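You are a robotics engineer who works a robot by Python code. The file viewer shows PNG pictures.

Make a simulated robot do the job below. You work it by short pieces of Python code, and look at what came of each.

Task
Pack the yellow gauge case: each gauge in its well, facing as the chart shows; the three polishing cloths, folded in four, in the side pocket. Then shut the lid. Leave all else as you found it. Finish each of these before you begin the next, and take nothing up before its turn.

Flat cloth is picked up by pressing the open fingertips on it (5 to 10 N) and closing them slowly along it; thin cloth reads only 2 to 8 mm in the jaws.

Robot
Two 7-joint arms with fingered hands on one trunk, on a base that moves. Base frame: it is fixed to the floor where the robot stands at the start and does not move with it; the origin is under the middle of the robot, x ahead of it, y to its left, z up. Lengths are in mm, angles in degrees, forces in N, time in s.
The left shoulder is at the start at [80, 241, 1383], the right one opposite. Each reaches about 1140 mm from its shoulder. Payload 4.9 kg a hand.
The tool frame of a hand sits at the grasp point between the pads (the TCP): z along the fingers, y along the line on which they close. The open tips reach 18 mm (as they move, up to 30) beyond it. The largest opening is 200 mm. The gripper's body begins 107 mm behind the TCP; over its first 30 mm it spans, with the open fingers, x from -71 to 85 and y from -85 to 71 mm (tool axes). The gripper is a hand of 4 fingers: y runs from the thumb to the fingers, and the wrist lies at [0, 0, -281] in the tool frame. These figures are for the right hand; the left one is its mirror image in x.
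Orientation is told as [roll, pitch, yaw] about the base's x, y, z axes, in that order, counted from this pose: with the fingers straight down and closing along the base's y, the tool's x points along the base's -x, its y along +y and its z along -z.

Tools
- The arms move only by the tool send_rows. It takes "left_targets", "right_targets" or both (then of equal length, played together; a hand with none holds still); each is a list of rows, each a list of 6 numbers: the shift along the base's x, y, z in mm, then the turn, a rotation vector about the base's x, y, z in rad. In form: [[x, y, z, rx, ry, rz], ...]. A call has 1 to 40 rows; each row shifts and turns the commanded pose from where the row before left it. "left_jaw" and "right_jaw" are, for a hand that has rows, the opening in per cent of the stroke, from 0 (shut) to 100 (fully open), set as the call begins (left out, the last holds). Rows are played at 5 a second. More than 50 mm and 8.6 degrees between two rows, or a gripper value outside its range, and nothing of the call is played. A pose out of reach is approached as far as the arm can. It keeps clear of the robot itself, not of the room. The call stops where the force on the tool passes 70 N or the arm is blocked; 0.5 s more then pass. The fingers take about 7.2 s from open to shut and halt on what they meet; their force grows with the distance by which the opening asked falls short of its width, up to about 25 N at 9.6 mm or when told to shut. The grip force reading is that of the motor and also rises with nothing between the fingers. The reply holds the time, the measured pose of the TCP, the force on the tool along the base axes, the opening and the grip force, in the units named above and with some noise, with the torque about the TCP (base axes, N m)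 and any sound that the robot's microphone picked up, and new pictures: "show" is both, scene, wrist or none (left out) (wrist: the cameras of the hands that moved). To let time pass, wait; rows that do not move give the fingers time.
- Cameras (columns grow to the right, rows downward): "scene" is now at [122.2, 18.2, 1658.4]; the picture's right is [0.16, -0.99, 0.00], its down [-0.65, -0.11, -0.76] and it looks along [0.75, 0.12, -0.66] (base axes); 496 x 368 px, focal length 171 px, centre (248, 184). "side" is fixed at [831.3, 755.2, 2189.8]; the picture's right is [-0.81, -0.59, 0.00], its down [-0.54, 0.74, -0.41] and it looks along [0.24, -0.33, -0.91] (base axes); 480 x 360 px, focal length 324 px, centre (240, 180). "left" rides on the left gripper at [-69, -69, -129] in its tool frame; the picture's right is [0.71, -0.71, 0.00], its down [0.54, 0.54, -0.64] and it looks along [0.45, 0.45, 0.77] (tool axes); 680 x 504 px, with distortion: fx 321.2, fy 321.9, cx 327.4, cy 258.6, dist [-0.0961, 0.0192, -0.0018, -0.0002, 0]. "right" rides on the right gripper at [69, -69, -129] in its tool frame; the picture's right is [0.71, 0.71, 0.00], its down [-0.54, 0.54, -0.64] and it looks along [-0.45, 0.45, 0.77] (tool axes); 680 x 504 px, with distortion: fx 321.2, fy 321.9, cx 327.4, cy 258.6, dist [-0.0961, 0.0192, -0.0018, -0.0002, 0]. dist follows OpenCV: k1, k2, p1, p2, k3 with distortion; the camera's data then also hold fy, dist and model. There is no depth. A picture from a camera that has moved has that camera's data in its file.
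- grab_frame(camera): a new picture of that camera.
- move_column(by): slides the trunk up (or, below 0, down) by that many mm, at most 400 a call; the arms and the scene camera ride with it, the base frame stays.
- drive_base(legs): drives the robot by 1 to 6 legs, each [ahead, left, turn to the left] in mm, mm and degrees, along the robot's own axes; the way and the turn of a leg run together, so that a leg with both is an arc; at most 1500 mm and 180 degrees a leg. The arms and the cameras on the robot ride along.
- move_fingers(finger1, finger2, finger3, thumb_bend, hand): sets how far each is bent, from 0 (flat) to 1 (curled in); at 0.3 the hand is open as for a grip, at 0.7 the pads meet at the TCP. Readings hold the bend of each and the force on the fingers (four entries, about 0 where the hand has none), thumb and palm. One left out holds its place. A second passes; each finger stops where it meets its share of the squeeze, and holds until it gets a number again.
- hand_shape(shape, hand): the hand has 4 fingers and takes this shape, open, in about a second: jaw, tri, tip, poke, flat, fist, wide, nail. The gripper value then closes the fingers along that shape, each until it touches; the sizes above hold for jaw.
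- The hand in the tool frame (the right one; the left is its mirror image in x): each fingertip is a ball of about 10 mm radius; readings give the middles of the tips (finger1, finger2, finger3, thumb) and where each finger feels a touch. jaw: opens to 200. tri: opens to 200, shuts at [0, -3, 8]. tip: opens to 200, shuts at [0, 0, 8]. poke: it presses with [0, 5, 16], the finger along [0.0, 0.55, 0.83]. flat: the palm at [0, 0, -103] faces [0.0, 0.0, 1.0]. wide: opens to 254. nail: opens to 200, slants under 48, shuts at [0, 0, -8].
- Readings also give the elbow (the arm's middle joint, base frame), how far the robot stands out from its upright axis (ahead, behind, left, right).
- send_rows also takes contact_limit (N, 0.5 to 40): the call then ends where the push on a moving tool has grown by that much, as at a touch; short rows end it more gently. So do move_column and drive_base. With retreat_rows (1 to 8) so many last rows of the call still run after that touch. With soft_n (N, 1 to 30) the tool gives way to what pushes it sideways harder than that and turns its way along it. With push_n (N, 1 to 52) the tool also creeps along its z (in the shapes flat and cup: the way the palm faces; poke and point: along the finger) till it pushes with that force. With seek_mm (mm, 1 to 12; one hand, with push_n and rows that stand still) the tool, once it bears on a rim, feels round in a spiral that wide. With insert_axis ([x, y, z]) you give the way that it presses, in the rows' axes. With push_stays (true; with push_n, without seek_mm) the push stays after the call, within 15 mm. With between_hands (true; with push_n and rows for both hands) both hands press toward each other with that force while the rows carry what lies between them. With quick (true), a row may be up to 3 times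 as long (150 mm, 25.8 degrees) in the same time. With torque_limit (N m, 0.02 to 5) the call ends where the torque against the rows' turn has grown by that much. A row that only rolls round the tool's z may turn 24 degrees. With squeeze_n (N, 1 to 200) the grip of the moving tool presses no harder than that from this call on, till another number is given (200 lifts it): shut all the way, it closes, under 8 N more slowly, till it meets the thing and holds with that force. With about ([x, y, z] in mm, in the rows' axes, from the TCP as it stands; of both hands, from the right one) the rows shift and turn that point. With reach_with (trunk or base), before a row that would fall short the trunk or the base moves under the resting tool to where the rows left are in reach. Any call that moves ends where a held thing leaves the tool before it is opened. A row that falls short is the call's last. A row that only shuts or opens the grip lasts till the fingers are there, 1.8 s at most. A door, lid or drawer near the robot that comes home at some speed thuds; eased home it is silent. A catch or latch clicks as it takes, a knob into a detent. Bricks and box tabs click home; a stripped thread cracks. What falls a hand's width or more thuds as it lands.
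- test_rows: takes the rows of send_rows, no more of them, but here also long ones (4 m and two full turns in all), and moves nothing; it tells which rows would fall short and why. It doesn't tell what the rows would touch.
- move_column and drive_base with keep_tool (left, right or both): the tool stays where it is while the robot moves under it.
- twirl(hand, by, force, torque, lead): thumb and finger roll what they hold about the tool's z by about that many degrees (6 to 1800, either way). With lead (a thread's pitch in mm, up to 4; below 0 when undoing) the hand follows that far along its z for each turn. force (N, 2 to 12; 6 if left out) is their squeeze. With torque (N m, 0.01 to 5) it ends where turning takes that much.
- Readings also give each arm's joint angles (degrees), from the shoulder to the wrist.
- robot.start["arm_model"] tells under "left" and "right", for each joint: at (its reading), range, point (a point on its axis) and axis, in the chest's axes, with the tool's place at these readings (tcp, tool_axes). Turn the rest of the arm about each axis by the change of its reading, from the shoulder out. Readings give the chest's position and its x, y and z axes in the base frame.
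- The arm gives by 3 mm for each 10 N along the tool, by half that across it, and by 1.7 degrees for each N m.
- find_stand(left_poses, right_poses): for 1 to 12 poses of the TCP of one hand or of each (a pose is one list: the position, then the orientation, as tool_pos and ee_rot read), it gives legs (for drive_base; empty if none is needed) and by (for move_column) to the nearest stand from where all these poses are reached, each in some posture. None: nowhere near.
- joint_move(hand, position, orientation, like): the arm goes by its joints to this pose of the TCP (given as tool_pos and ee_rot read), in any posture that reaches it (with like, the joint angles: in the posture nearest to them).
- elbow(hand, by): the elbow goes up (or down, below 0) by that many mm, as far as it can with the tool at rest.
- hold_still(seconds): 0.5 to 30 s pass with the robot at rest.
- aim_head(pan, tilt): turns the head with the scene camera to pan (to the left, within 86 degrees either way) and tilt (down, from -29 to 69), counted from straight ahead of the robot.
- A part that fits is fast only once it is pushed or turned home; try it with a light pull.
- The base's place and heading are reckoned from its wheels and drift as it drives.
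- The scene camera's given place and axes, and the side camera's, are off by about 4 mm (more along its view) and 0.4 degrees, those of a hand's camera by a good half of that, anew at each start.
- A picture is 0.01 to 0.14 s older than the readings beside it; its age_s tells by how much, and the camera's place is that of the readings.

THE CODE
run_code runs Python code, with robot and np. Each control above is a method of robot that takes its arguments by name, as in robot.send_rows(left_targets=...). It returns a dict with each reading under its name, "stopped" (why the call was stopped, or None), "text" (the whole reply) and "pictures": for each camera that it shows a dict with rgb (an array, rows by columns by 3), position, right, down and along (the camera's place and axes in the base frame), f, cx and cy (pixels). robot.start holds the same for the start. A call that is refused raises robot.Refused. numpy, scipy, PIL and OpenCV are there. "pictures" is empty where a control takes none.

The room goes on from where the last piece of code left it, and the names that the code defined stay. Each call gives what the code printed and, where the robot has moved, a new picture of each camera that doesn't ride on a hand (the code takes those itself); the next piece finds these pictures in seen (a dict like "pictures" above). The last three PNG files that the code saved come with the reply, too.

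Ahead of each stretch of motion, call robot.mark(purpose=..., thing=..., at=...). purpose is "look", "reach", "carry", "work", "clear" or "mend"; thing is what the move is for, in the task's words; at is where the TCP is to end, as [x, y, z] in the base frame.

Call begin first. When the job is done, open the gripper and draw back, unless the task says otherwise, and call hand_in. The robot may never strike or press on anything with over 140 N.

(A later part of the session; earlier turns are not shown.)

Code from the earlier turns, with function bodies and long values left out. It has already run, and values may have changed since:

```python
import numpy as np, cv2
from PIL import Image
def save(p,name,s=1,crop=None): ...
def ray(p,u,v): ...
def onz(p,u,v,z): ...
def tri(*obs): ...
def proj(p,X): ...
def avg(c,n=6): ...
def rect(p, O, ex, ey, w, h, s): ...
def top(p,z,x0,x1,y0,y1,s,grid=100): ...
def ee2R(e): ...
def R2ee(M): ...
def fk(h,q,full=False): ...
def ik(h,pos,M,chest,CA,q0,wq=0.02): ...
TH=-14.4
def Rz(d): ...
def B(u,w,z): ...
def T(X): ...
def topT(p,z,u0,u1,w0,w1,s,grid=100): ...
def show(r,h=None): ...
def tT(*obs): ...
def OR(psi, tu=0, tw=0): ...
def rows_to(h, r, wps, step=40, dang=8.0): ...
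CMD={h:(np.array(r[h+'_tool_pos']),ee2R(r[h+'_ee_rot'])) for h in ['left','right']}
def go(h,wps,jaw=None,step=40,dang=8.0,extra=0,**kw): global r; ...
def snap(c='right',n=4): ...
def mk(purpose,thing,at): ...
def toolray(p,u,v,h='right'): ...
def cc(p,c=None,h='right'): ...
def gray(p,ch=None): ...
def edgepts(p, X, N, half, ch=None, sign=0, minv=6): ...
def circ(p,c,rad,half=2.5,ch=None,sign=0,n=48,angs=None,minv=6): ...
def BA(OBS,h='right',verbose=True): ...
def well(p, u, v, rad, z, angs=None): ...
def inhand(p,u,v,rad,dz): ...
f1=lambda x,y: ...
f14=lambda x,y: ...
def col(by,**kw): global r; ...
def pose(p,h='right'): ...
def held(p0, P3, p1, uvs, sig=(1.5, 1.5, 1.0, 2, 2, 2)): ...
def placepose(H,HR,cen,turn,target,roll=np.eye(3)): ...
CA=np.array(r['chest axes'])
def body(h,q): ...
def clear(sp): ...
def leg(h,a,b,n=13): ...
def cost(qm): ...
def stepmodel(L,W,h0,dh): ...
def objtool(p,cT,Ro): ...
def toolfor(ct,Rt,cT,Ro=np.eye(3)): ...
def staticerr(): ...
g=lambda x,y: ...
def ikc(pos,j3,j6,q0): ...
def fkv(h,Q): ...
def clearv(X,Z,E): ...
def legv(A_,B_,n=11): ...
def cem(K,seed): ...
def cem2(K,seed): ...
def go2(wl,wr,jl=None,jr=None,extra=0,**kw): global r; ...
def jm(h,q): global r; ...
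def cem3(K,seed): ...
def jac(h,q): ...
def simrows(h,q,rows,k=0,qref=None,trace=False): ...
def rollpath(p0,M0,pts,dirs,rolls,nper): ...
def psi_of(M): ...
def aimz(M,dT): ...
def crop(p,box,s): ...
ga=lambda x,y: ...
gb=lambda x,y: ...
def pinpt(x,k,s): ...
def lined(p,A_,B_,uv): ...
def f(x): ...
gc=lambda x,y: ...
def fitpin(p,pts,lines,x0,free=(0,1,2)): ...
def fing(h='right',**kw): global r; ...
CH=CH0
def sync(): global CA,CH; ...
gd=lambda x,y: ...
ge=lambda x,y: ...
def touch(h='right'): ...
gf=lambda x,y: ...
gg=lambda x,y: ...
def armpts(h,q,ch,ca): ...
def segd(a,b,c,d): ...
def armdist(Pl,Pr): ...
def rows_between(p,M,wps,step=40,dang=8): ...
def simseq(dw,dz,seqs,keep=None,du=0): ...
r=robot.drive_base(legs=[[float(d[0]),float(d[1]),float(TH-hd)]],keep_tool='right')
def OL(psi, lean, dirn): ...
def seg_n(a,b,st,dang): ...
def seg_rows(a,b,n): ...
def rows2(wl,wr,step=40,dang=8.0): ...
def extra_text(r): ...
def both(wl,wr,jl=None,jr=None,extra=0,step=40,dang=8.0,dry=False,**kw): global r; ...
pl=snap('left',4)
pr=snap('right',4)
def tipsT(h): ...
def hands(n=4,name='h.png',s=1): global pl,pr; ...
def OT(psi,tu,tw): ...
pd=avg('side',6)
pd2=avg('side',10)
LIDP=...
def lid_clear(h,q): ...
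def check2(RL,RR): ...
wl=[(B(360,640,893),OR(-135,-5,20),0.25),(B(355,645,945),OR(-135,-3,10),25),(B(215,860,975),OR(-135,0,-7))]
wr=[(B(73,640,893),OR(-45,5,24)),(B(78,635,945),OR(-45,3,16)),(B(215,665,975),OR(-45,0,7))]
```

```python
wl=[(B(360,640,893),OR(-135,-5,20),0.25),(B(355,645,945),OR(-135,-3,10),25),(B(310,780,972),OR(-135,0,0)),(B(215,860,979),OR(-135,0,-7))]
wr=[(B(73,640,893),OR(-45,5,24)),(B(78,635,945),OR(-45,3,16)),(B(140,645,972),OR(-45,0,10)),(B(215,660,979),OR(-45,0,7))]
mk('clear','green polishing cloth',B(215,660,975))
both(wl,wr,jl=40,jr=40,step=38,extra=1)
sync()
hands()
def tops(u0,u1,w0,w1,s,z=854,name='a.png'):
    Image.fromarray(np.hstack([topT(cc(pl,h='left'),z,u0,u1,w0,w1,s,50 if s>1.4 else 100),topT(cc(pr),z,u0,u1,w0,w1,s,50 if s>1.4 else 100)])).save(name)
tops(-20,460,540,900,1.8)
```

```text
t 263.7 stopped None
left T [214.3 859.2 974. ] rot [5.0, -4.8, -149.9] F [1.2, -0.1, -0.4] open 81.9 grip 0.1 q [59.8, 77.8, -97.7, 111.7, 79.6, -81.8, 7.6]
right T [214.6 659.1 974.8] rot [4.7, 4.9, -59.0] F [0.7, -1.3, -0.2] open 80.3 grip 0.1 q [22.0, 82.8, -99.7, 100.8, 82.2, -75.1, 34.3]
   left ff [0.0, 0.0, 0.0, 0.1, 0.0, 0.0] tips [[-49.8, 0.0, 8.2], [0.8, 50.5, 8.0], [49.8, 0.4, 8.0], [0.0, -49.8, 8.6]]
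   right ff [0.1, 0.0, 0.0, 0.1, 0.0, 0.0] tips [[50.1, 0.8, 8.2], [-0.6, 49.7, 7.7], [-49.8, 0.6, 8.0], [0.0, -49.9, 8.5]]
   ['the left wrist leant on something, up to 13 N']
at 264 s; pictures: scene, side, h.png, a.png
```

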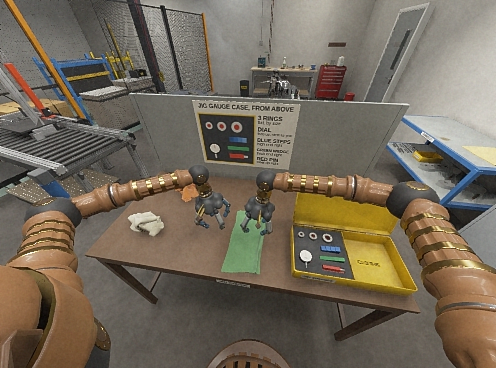

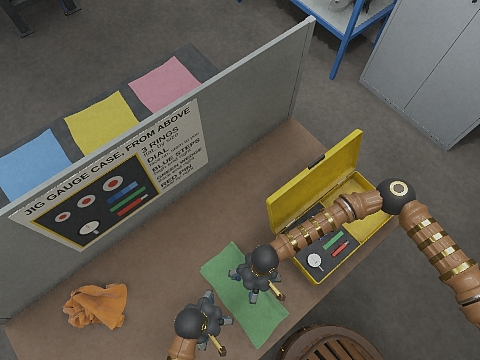

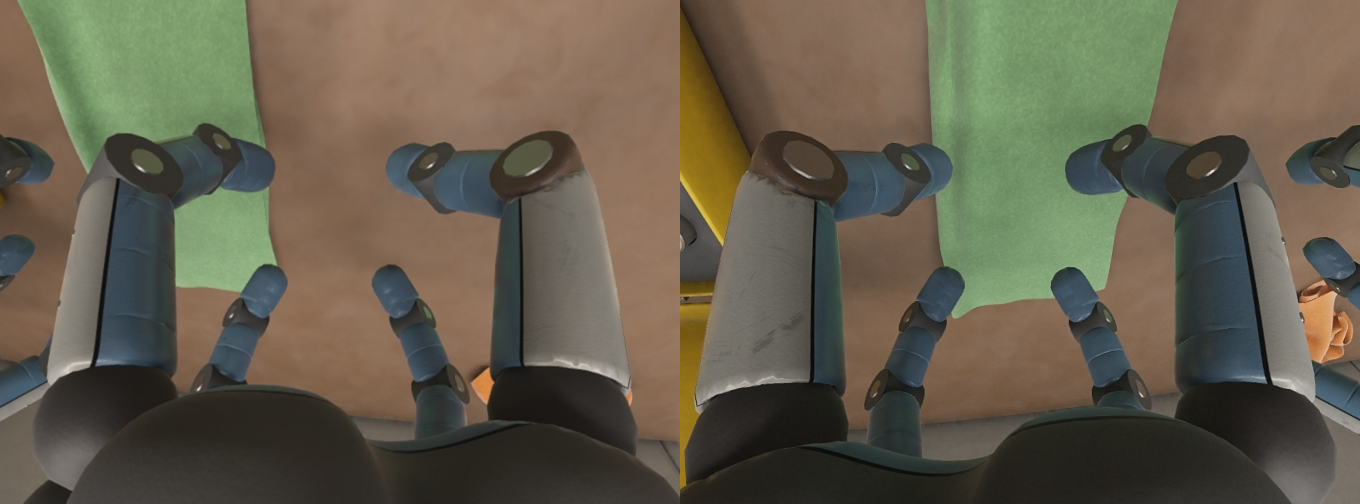

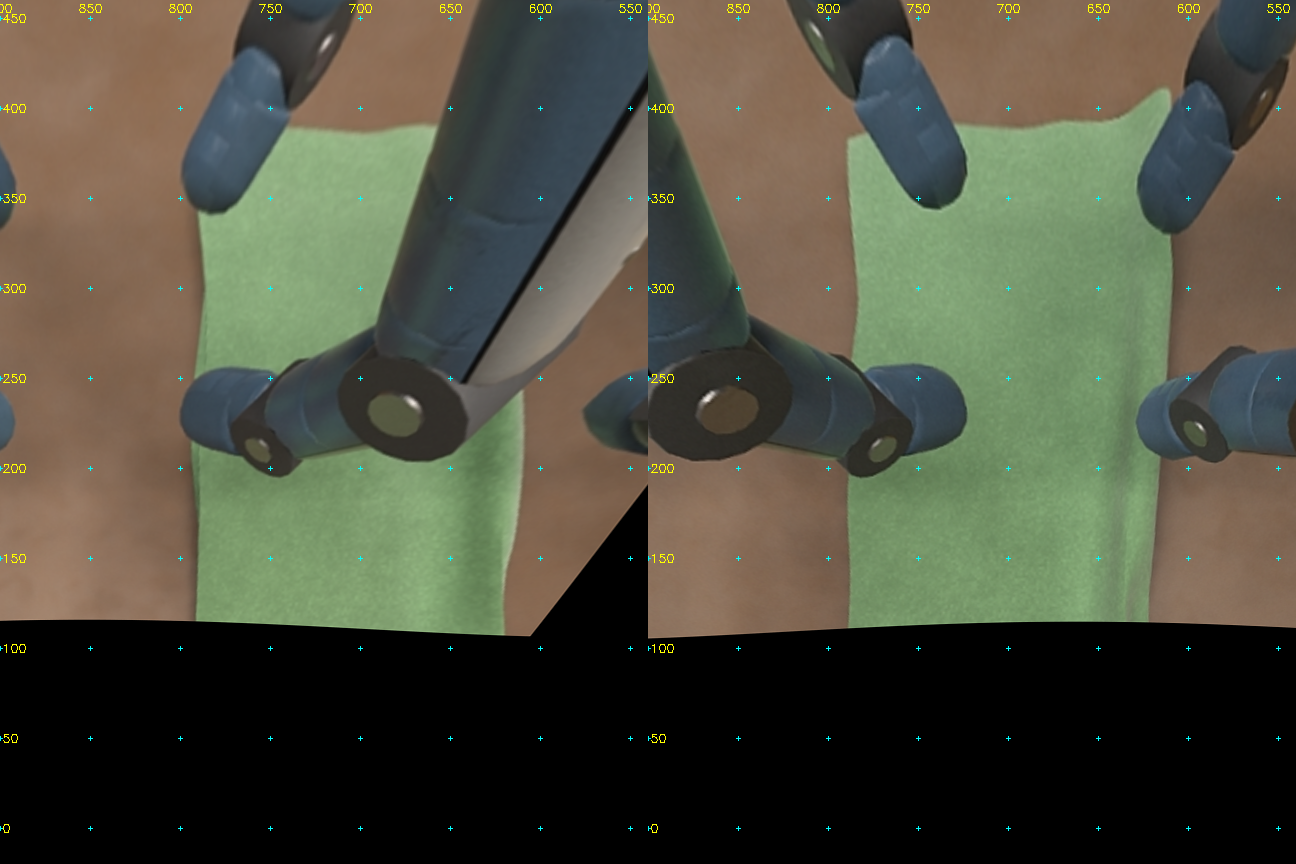

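```python
ps=avg('scene',10);pd=avg('side',10)
Image.fromarray(np.hstack([topT(ps,853,-20,460,540,900,1.8,50),topT(pd,853,-20,460,540,900,1.8,50)])).save('a.png')
Image.fromarray(topT(pd,920,-20,420,-40,620,1.5)).save('b.png')
```

```text
at 264 s; pictures: a.png, b.png
```

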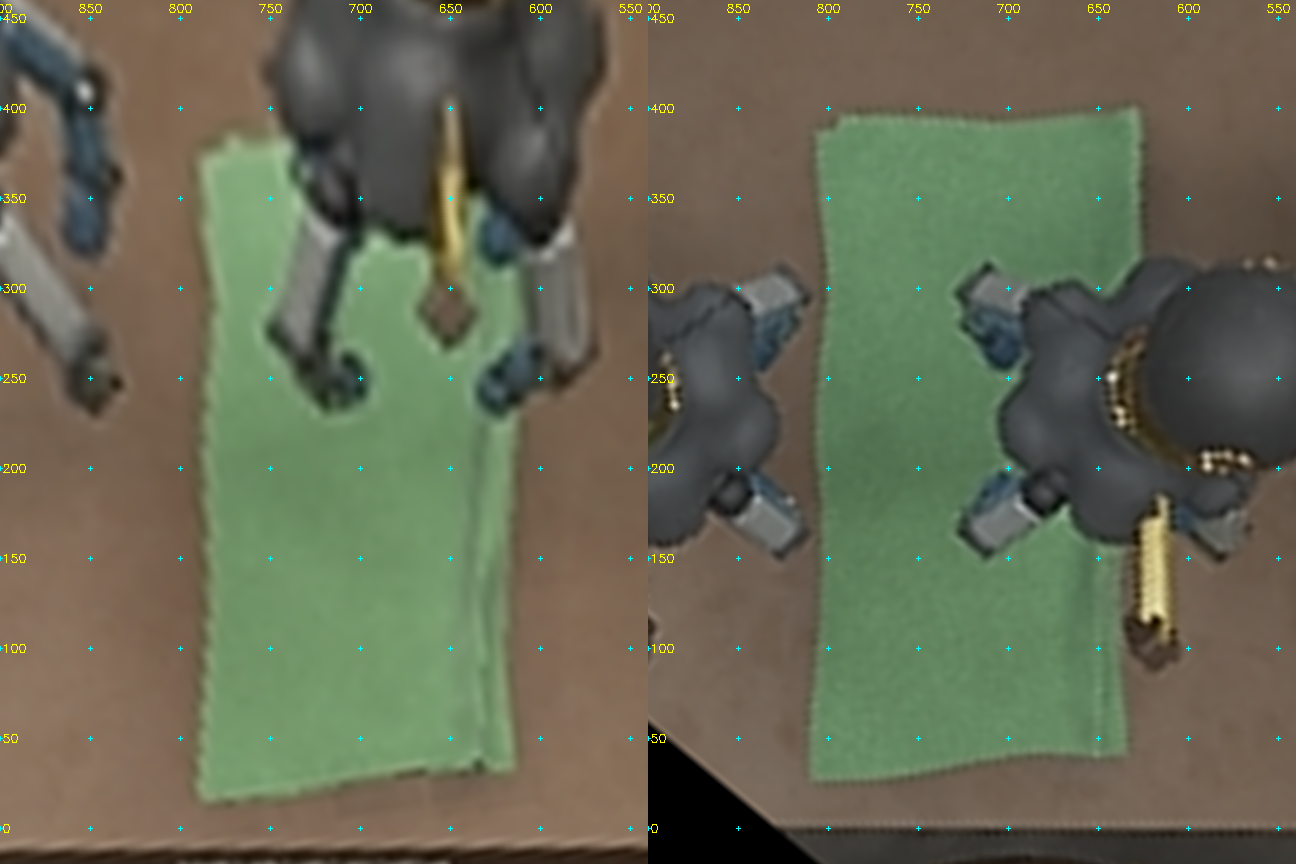

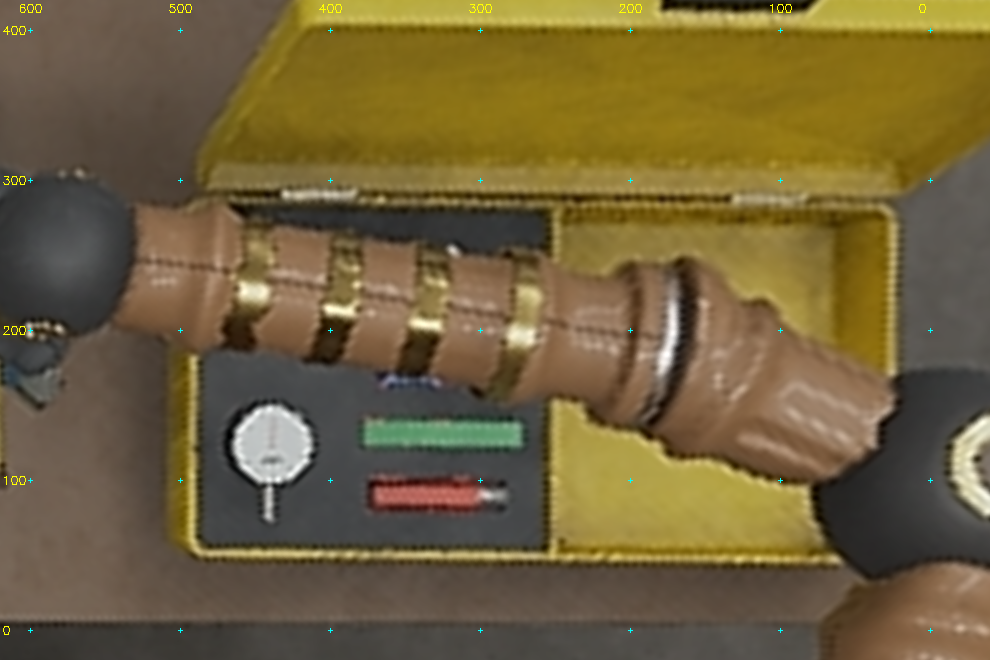

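```python
def dirv(d): return Rz(TH)@np.array([np.cos(np.radians(d)),np.sin(np.radians(d)),0])
def one(h,wps,jaw=None,extra=0,step=40,dang=8.0,dry=False,**kw):
    global r
    a=CMD[h];rows=[]
    for x in wps:
        n=seg_n(a,x,x[2] if len(x)>2 else step,dang);rows+=seg_rows(a,x,n);a=x
    rows=rows+[[0.]*6]*extra;assert len(rows)<=40,len(rows)
    if dry:
        z=[[0.]*6]*len(rows)
        return check2(rows,z) if h=='left' else check2(z,rows)
    k={h+'_targets':rows}
    if jaw is not None:k[h+'_jaw']=float(jaw)
    r=robot.send_rows(**k,**kw);show(r,h)
    if r['stopped'] or 'push_n' in kw:CMD[h]=(np.array(r[h+'_tool_pos'])+ee2R(r[h+'_ee_rot'])[:,2]*(0.3*kw.get('push_n',0)),wps[-1][1] if not r['stopped'] else ee2R(r[h+'_ee_rot']))
    else:CMD[h]=(wps[-1][0],wps[-1][1])
    print('   ff',r[h+'_finger forces'],'tips',r[h+'_fingertips'],extra_text(r))
    return r
def press_close(h,out,dist=20,down=2,n=12,push=8,extra=4,pre=2):
    one(h,[CMD[h]],extra=pre,push_n=push)
    p,M=CMD[h]
    one(h,[(p+dirv(out)*dist+[0,0,-down],M,np.hypot(dist,down)/n+1e-3)],jaw=0,extra=extra,push_n=push)
MR=OL(-45+3,5,93)
mk('reach','green polishing cloth',B(213,663,873))
one('right',[(B(213,663,900),MR,30),(B(213,663,877),MR,12)])
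mk('work','green polishing cloth',B(214,643,872))
press_close('right',273)
hands()
```

```text
t 265.2 stopped None
right T [212.5 663.2 876.8] rot [3.7, 3.8, -56.4] F [0.2, -1.2, 0.5] open 80.3 grip 0.1 q [19.4, 76.4, -105.5, 94.6, 76.0, -70.9, 30.5]
   ff [0.0, 0.1, 0.0, 0.0, 0.0, 0.0] tips [[50.1, 0.8, 8.2], [-0.6, 49.7, 7.7], [-49.8, 0.6, 8.0], [0.0, -49.9, 8.5]] []
t 266.2 stopped None
right T [212.8 663.1 872.5] rot [3.6, 3.2, -56.5] F [-0.3, -1.1, 7.0] open 80.6 grip 0.0 q [19.0, 76.1, -105.8, 94.2, 75.3, -70.9, 30.9]
   ff [0.0, 0.0, 0.1, 0.0, 0.9, 0.0] tips [[50.1, 0.8, 8.2], [-0.6, 49.7, 7.7], [-48.9, 0.2, 8.7], [0.5, -48.8, 8.0]] []
t 269.9 stopped None
right T [214.7 644.3 871.5] rot [3.8, 3.6, -56.5] F [2.1, 0.5, 8.9] open 7.8 grip 24.8 q [21.6, 75.9, -106.0, 95.4, 75.1, -70.7, 29.6]
   ff [0.1, 0.0, 0.0, 0.1, 0.0, 0.1] tips [[10.8, -1.7, 7.4], [-1.8, 13.1, 7.7], [-14.0, 2.2, 7.5], [0.0, -11.3, 7.1]] []
at 270 s; pictures: scene, side, h.png
```

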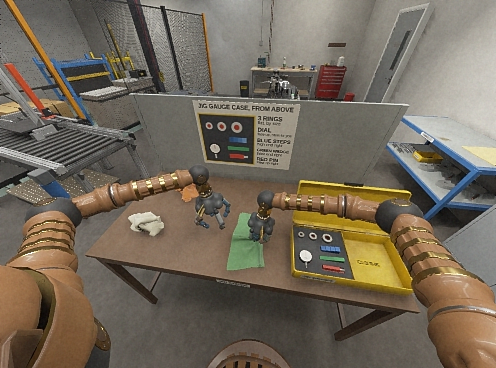

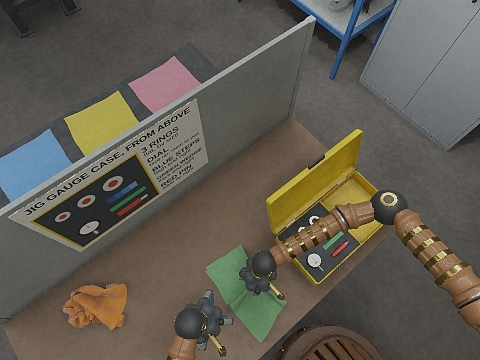

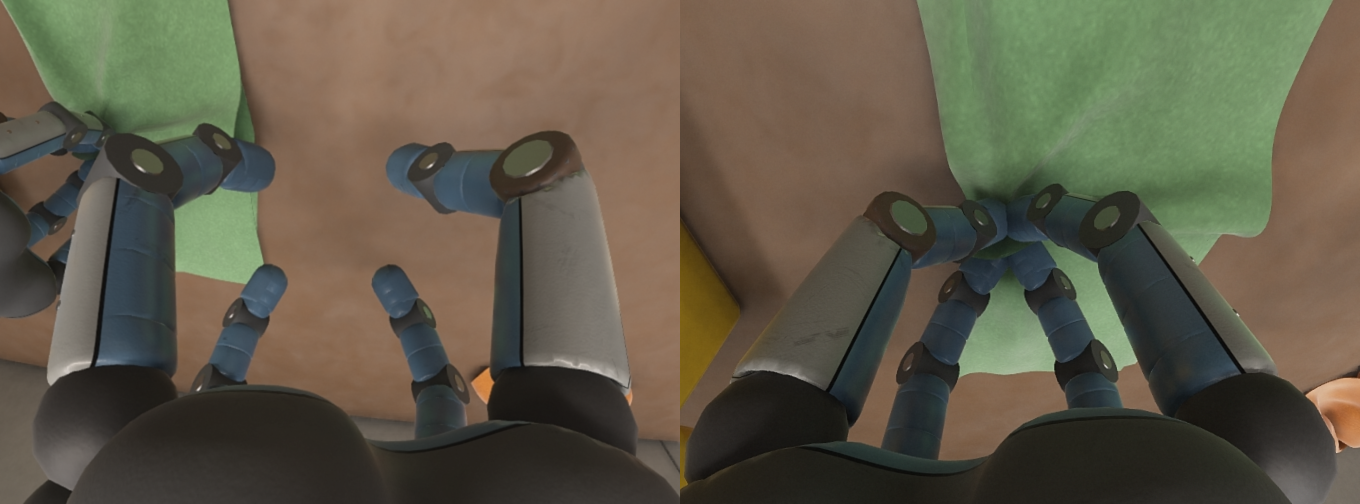

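```python
pd=avg('side',10);ps=avg('scene',10)
Image.fromarray(np.hstack([crop(pl,(150,40,330,300),4),crop(pr,(450,60,640,320),4)])).save('a.png')
Image.fromarray(np.hstack([topT(ps,853,-20,460,540,900,1.8,50),topT(pd,853,-20,460,540,900,1.8,50)])).save('b.png')
tops(-20,460,540,900,1.8,name='c.png')
```

```text
at 270 s; pictures: a.png, b.png, c.png
```

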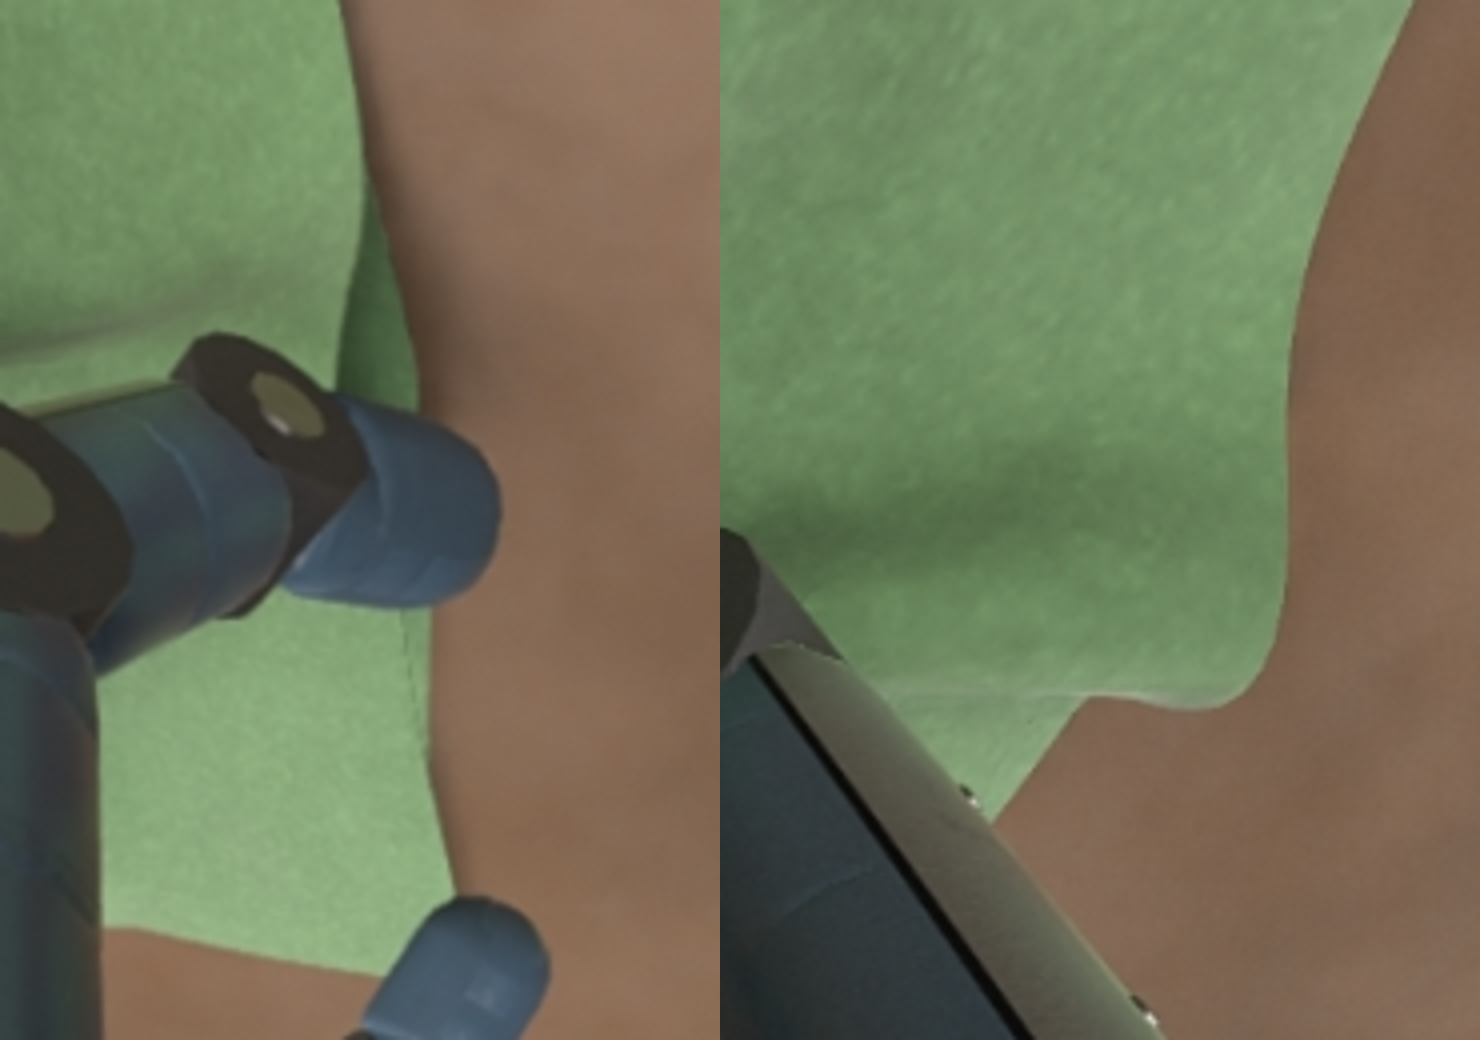

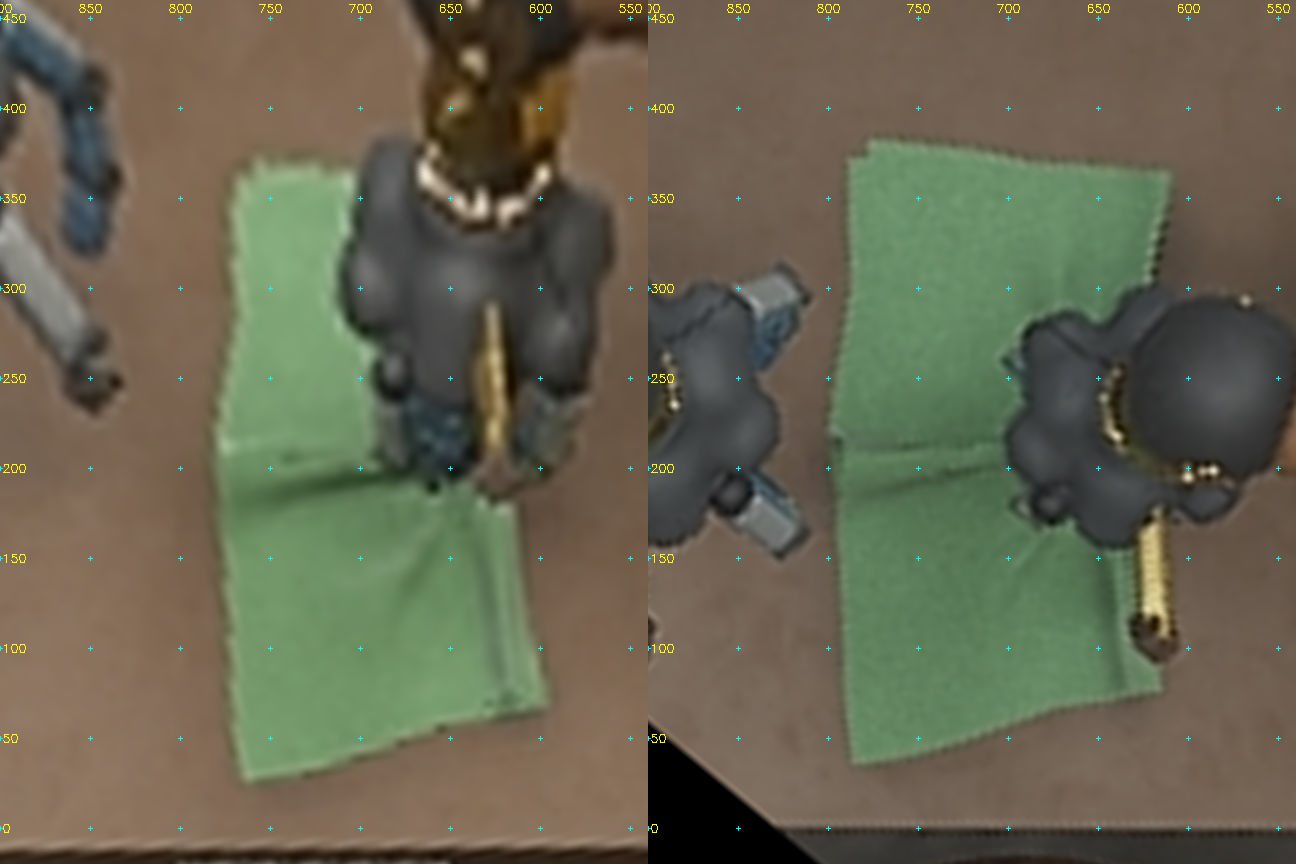

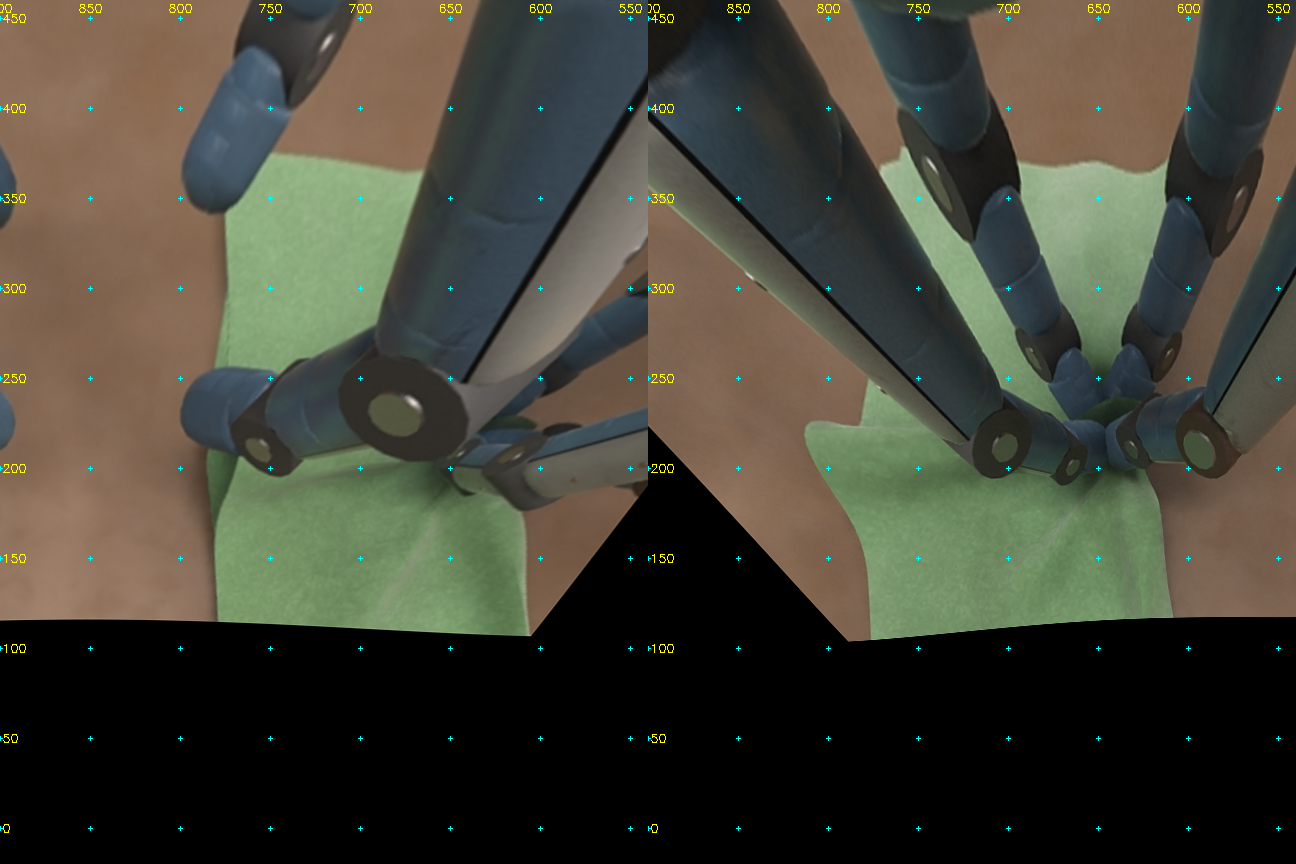

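```python
ML=OL(-135+6,2,96);MR=OL(-42,16,93)
wl=[(B(201,790,905),ML,30),(B(200,786,876),ML,12)]
wr=[(B(215,644,879),OL(-42,14,93)),(B(215,644,879),MR)]
both(wl,wr,dry=True)
# final closed state check
both(wl+[(B(203,761,872),ML)],wr+[wr[-1]],dry=True)
```

```text
rows 7 min d 167 end L [  47.   73. -106.  108.   67.  -83.   26.] R [  29.   73. -104.   99.   76.  -64.   24.] J4 range 108.0 112.0 96.0 99.0
lid L [309, 289, 270, 251, 249, 247, 245]
lid R [103, 99, 95, 91, 90, 88, 87]
['every row is in reach']
rows 8 min d 141 end L [  44.   72. -106.  107.   67.  -83.   28.] R [  29.   73. -104.   99.   76.  -64.   24.] J4 range 107.0 112.0 96.0 99.0
lid L [309, 289, 270, 251, 249, 247, 245, 220]
lid R [103, 99, 95, 91, 90, 88, 87, 87]
['every row is in reach']
at 270 s; pictures: scene, side
```

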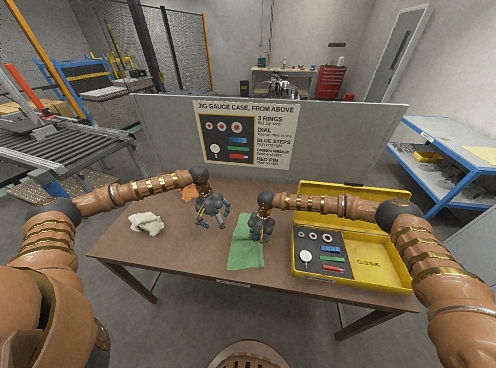

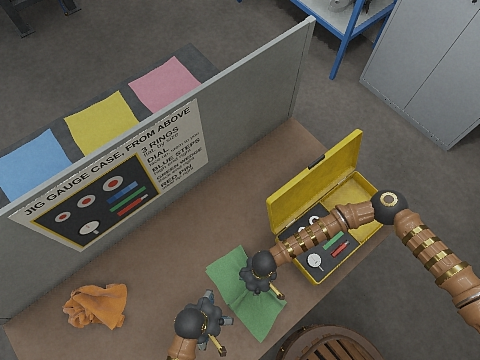

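```python
mk('reach','green polishing cloth',B(200,786,871))
both(wl,wr)
one('left',[CMD['left']],extra=3,push_n=9)
hands()
```

```text
t 272.0 stopped None
left T [200.1 785.6 876.3] rot [-1.4, 1.2, -143.3] F [1.5, -0.2, -0.5] open 81.9 grip 0.1 q [47.7, 72.4, -105.8, 108.1, 67.3, -82.9, 26.0]
right T [213.6 642.9 878.6] rot [11.5, 11.5, -55.4] F [2.7, -0.3, -0.4] open 7.7 grip 24.9 q [29.0, 72.5, -104.0, 98.7, 76.0, -64.2, 23.7]
   left ff [0.0, 0.1, 0.0, 0.0, 0.0, 0.0] tips [[-49.8, 0.0, 8.2], [0.8, 50.5, 8.0], [49.8, 0.4, 8.0], [0.0, -49.8, 8.6]]
   right ff [0.1, 0.1, 0.1, 0.0, 0.0, 0.0] tips [[10.4, -2.4, 5.7], [-2.5, 11.9, 7.7], [-12.8, 2.7, 7.4], [0.0, -11.3, 7.1]]
t 273.0 stopped None
left T [200.3 784.9 870.7] rot [-0.9, 1.0, -143.3] F [1.6, 0.5, 9.1] open 81.9 grip 0.1 q [47.9, 71.8, -106.1, 107.7, 66.7, -82.2, 25.7]
   ff [0.0, 0.1, 0.0, 0.0, 0.0, 0.0] tips [[-49.4, -0.6, 6.7], [0.5, 49.3, 7.4], [49.8, 0.4, 8.0], [0.0, -49.8, 8.6]] []
at 273 s; pictures: scene, side, h.png
```

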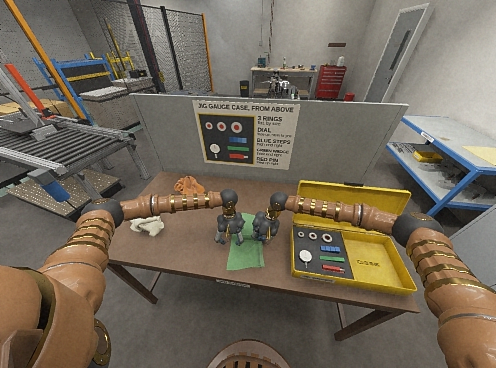

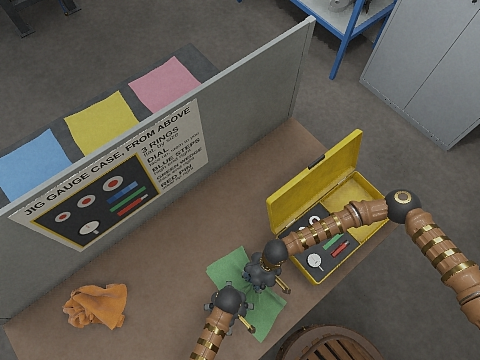

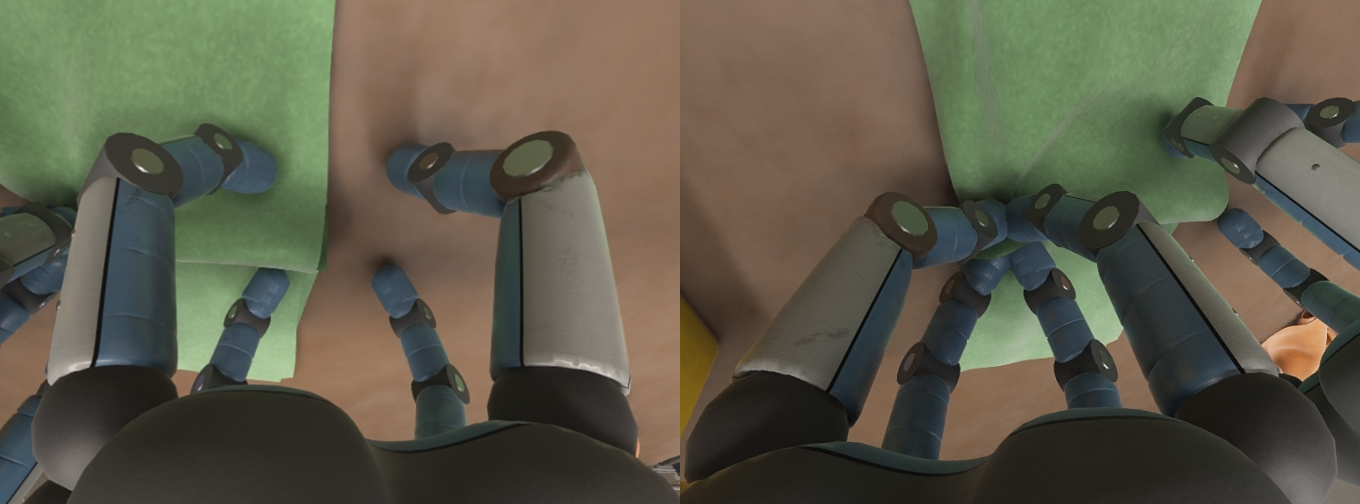

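```python
mk('work','green polishing cloth',B(203,762,871))
p,M=CMD['left']
one('left',[(p+dirv(276)*23+[0,0,-1],M,23.1/12)],jaw=0,extra=4,push_n=9)
hands()
Image.fromarray(np.hstack([crop(pl,(220,120,440,320),3),crop(pr,(420,100,640,300),3)])).save('a.png')
```

```text
t 276.7 stopped None
left T [202.1 762.7 870.9] rot [-1.3, 1.2, -143.3] F [-1.2, 1.5, 6.5] open 6.4 grip 25.3 q [45.0, 71.1, -105.2, 106.7, 66.7, -83.3, 27.3]
   ff [0.0, 0.1, 0.1, 0.1, 0.0, 0.1] tips [[-14.7, 0.8, 8.3], [1.7, 12.0, 6.1], [12.9, 2.0, 9.0], [-0.1, -11.6, 7.8]] []
at 277 s; pictures: scene, side, h.png, a.png
```

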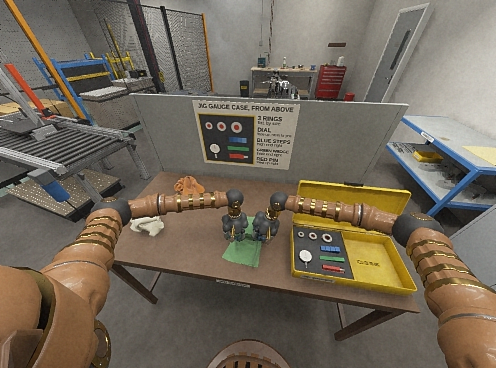

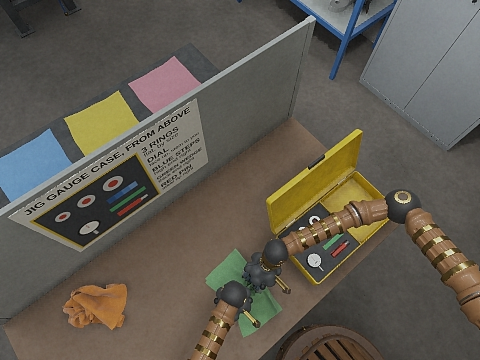

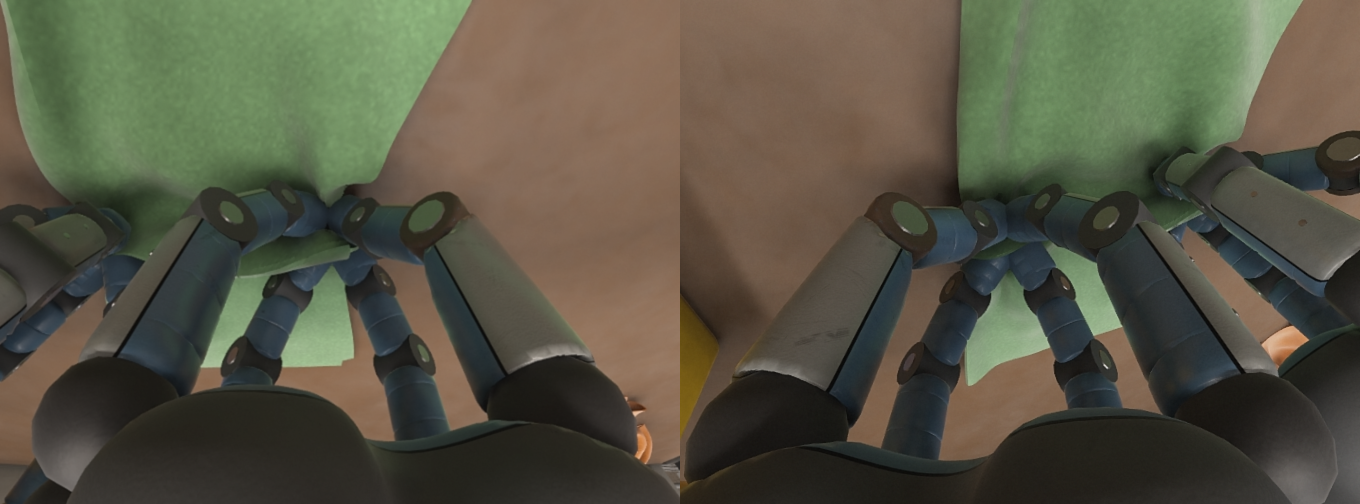

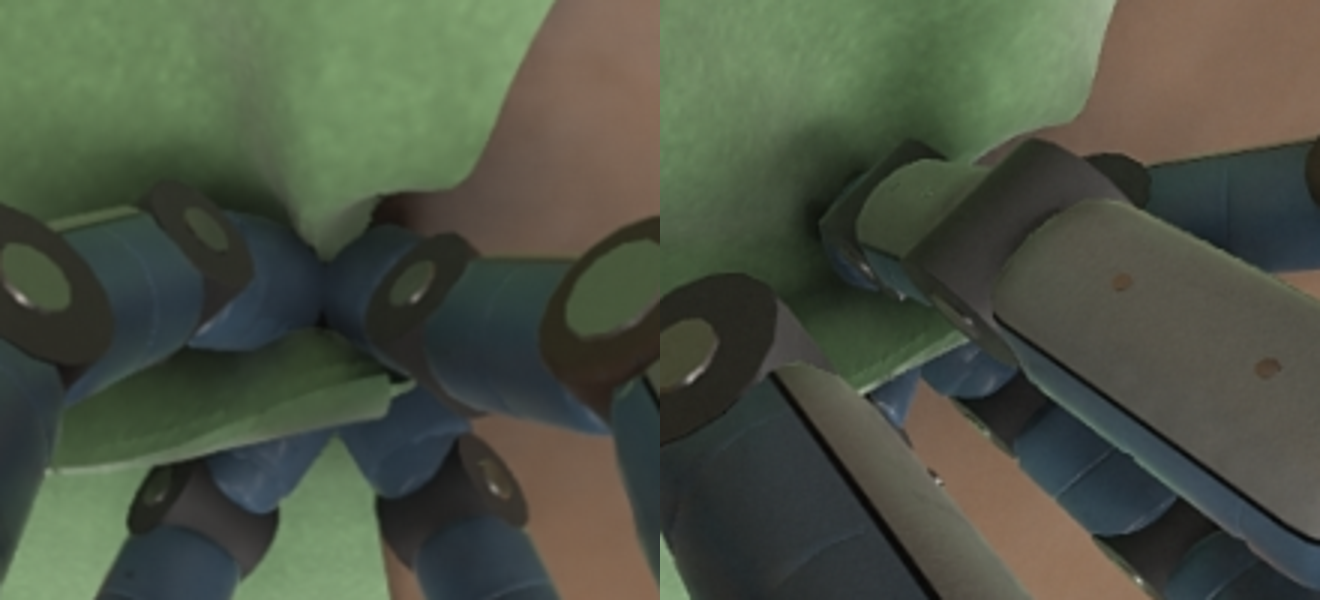

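```python
ML=OR(-135,0,-8);MR=OR(-45,0,8)
wl=[(B(202,763,885),OL(-130,1,276),8),(B(206,763,950),OR(-133,0,-5),22),(B(210,752,1060),ML,28)]
wr=[(B(214,643,888),OL(-42,14,93)),(B(212,642,950),OR(-44,0,10)),(B(210,630,1060),MR)]
mk('work','green polishing cloth',B(210,630,1060))
both(wl,wr,extra=1)
hands()
save(avg('scene',6),'scene.png',4,(180,140,320,300))
```

```text
t 279.4 stopped None
left T [ 210.7  752.7 1059.8] rot [5.7, -5.7, -149.7] F [0.4, -1.0, -0.7] open 6.2 grip 24.9 q [49.1, 80.2, -88.5, 114.7, 84.8, -88.1, 20.2]
right T [ 209.7  629.4 1059.1] rot [5.9, 5.5, -59.1] F [0.4, -1.1, -0.5] open 7.5 grip 25.0 q [27.2, 87.7, -93.6, 107.0, 87.7, -79.1, 34.5]
   left ff [0.0, 0.0, 0.0, 0.0, 0.1, 0.0] tips [[-13.1, 0.7, 7.5], [3.4, 11.8, 5.5], [12.9, 2.0, 9.0], [-0.7, -10.8, 8.2]]
   right ff [0.0, 0.1, 0.0, 0.1, 0.0, 0.0] tips [[10.4, -2.4, 5.7], [-2.5, 11.9, 7.7], [-13.2, 2.6, 5.5], [0.0, -11.3, 7.1]]
at 281 s; pictures: scene, side, h.png, scene.png
```

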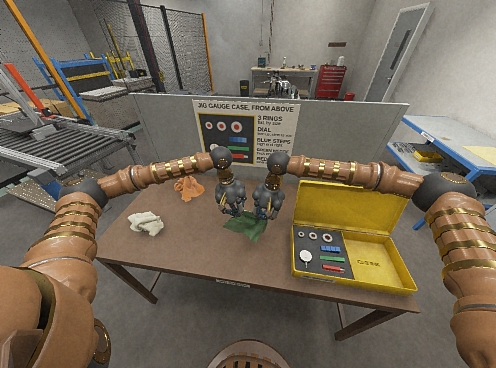

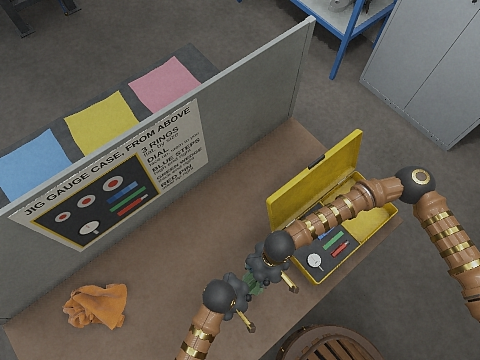

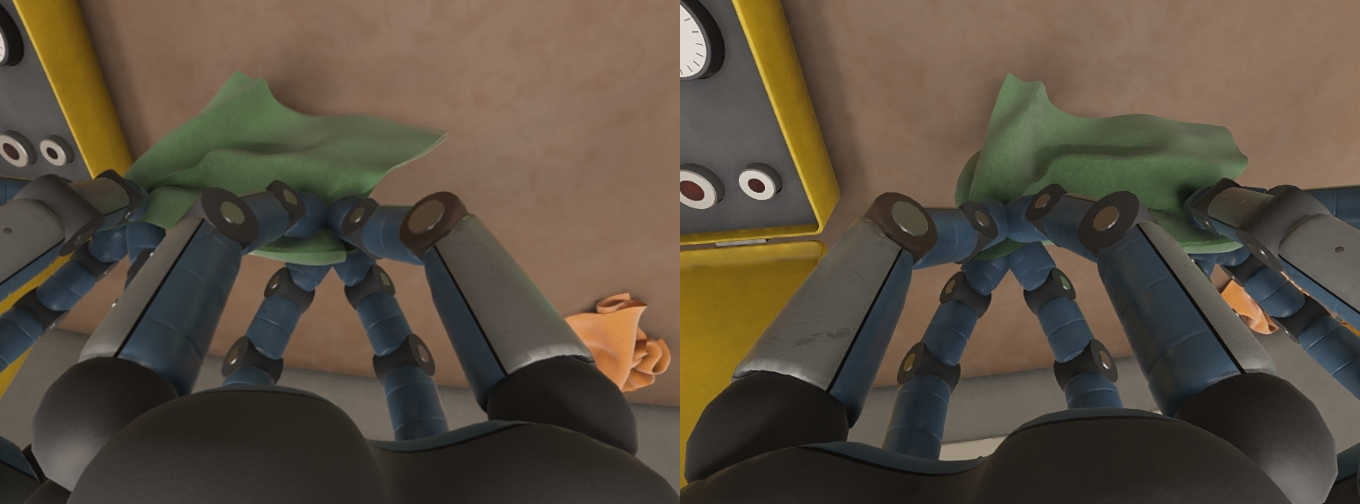

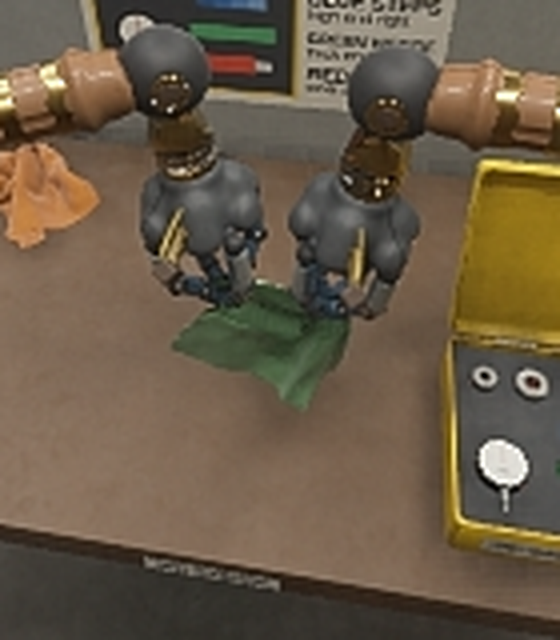

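```python
hands(6)
Image.fromarray(np.vstack([crop(pl,(110,50,470,290),3),crop(pr,(250,50,610,290),3)])).save('a.png')
L_,R_=cc(pl,h='left'),cc(pr)
print(tT((L_,238,71),(R_,328,73)),tT((L_,265,78),(R_,363,83)),tT((L_,448,132),(R_,568,158)),tT((L_,448,132),(R_,548,127)))
ps=avg('scene',6)
print(tT((L_,448,132),(ps,180+172/4,140+347/4)),tT((L_,238,71),(ps,180+303/4,140+410/4)))
```

```text
(array([160. , 653. , 897.7]), [0.6, 0.6]) (array([164.7, 679.9, 909.1]), [0.7, 0.7]) (array([ 183.4,  811.1, 1000.5]), [11.4, 11.4]) (array([185. , 821. , 961.6]), [1.2, 1.2])
(array([190.3, 822.2, 941.8]), [3.2, 3.2]) (array([161.9, 649.8, 889.6]), [0.0, 0.0])
at 281 s; pictures: h.png, a.png
```

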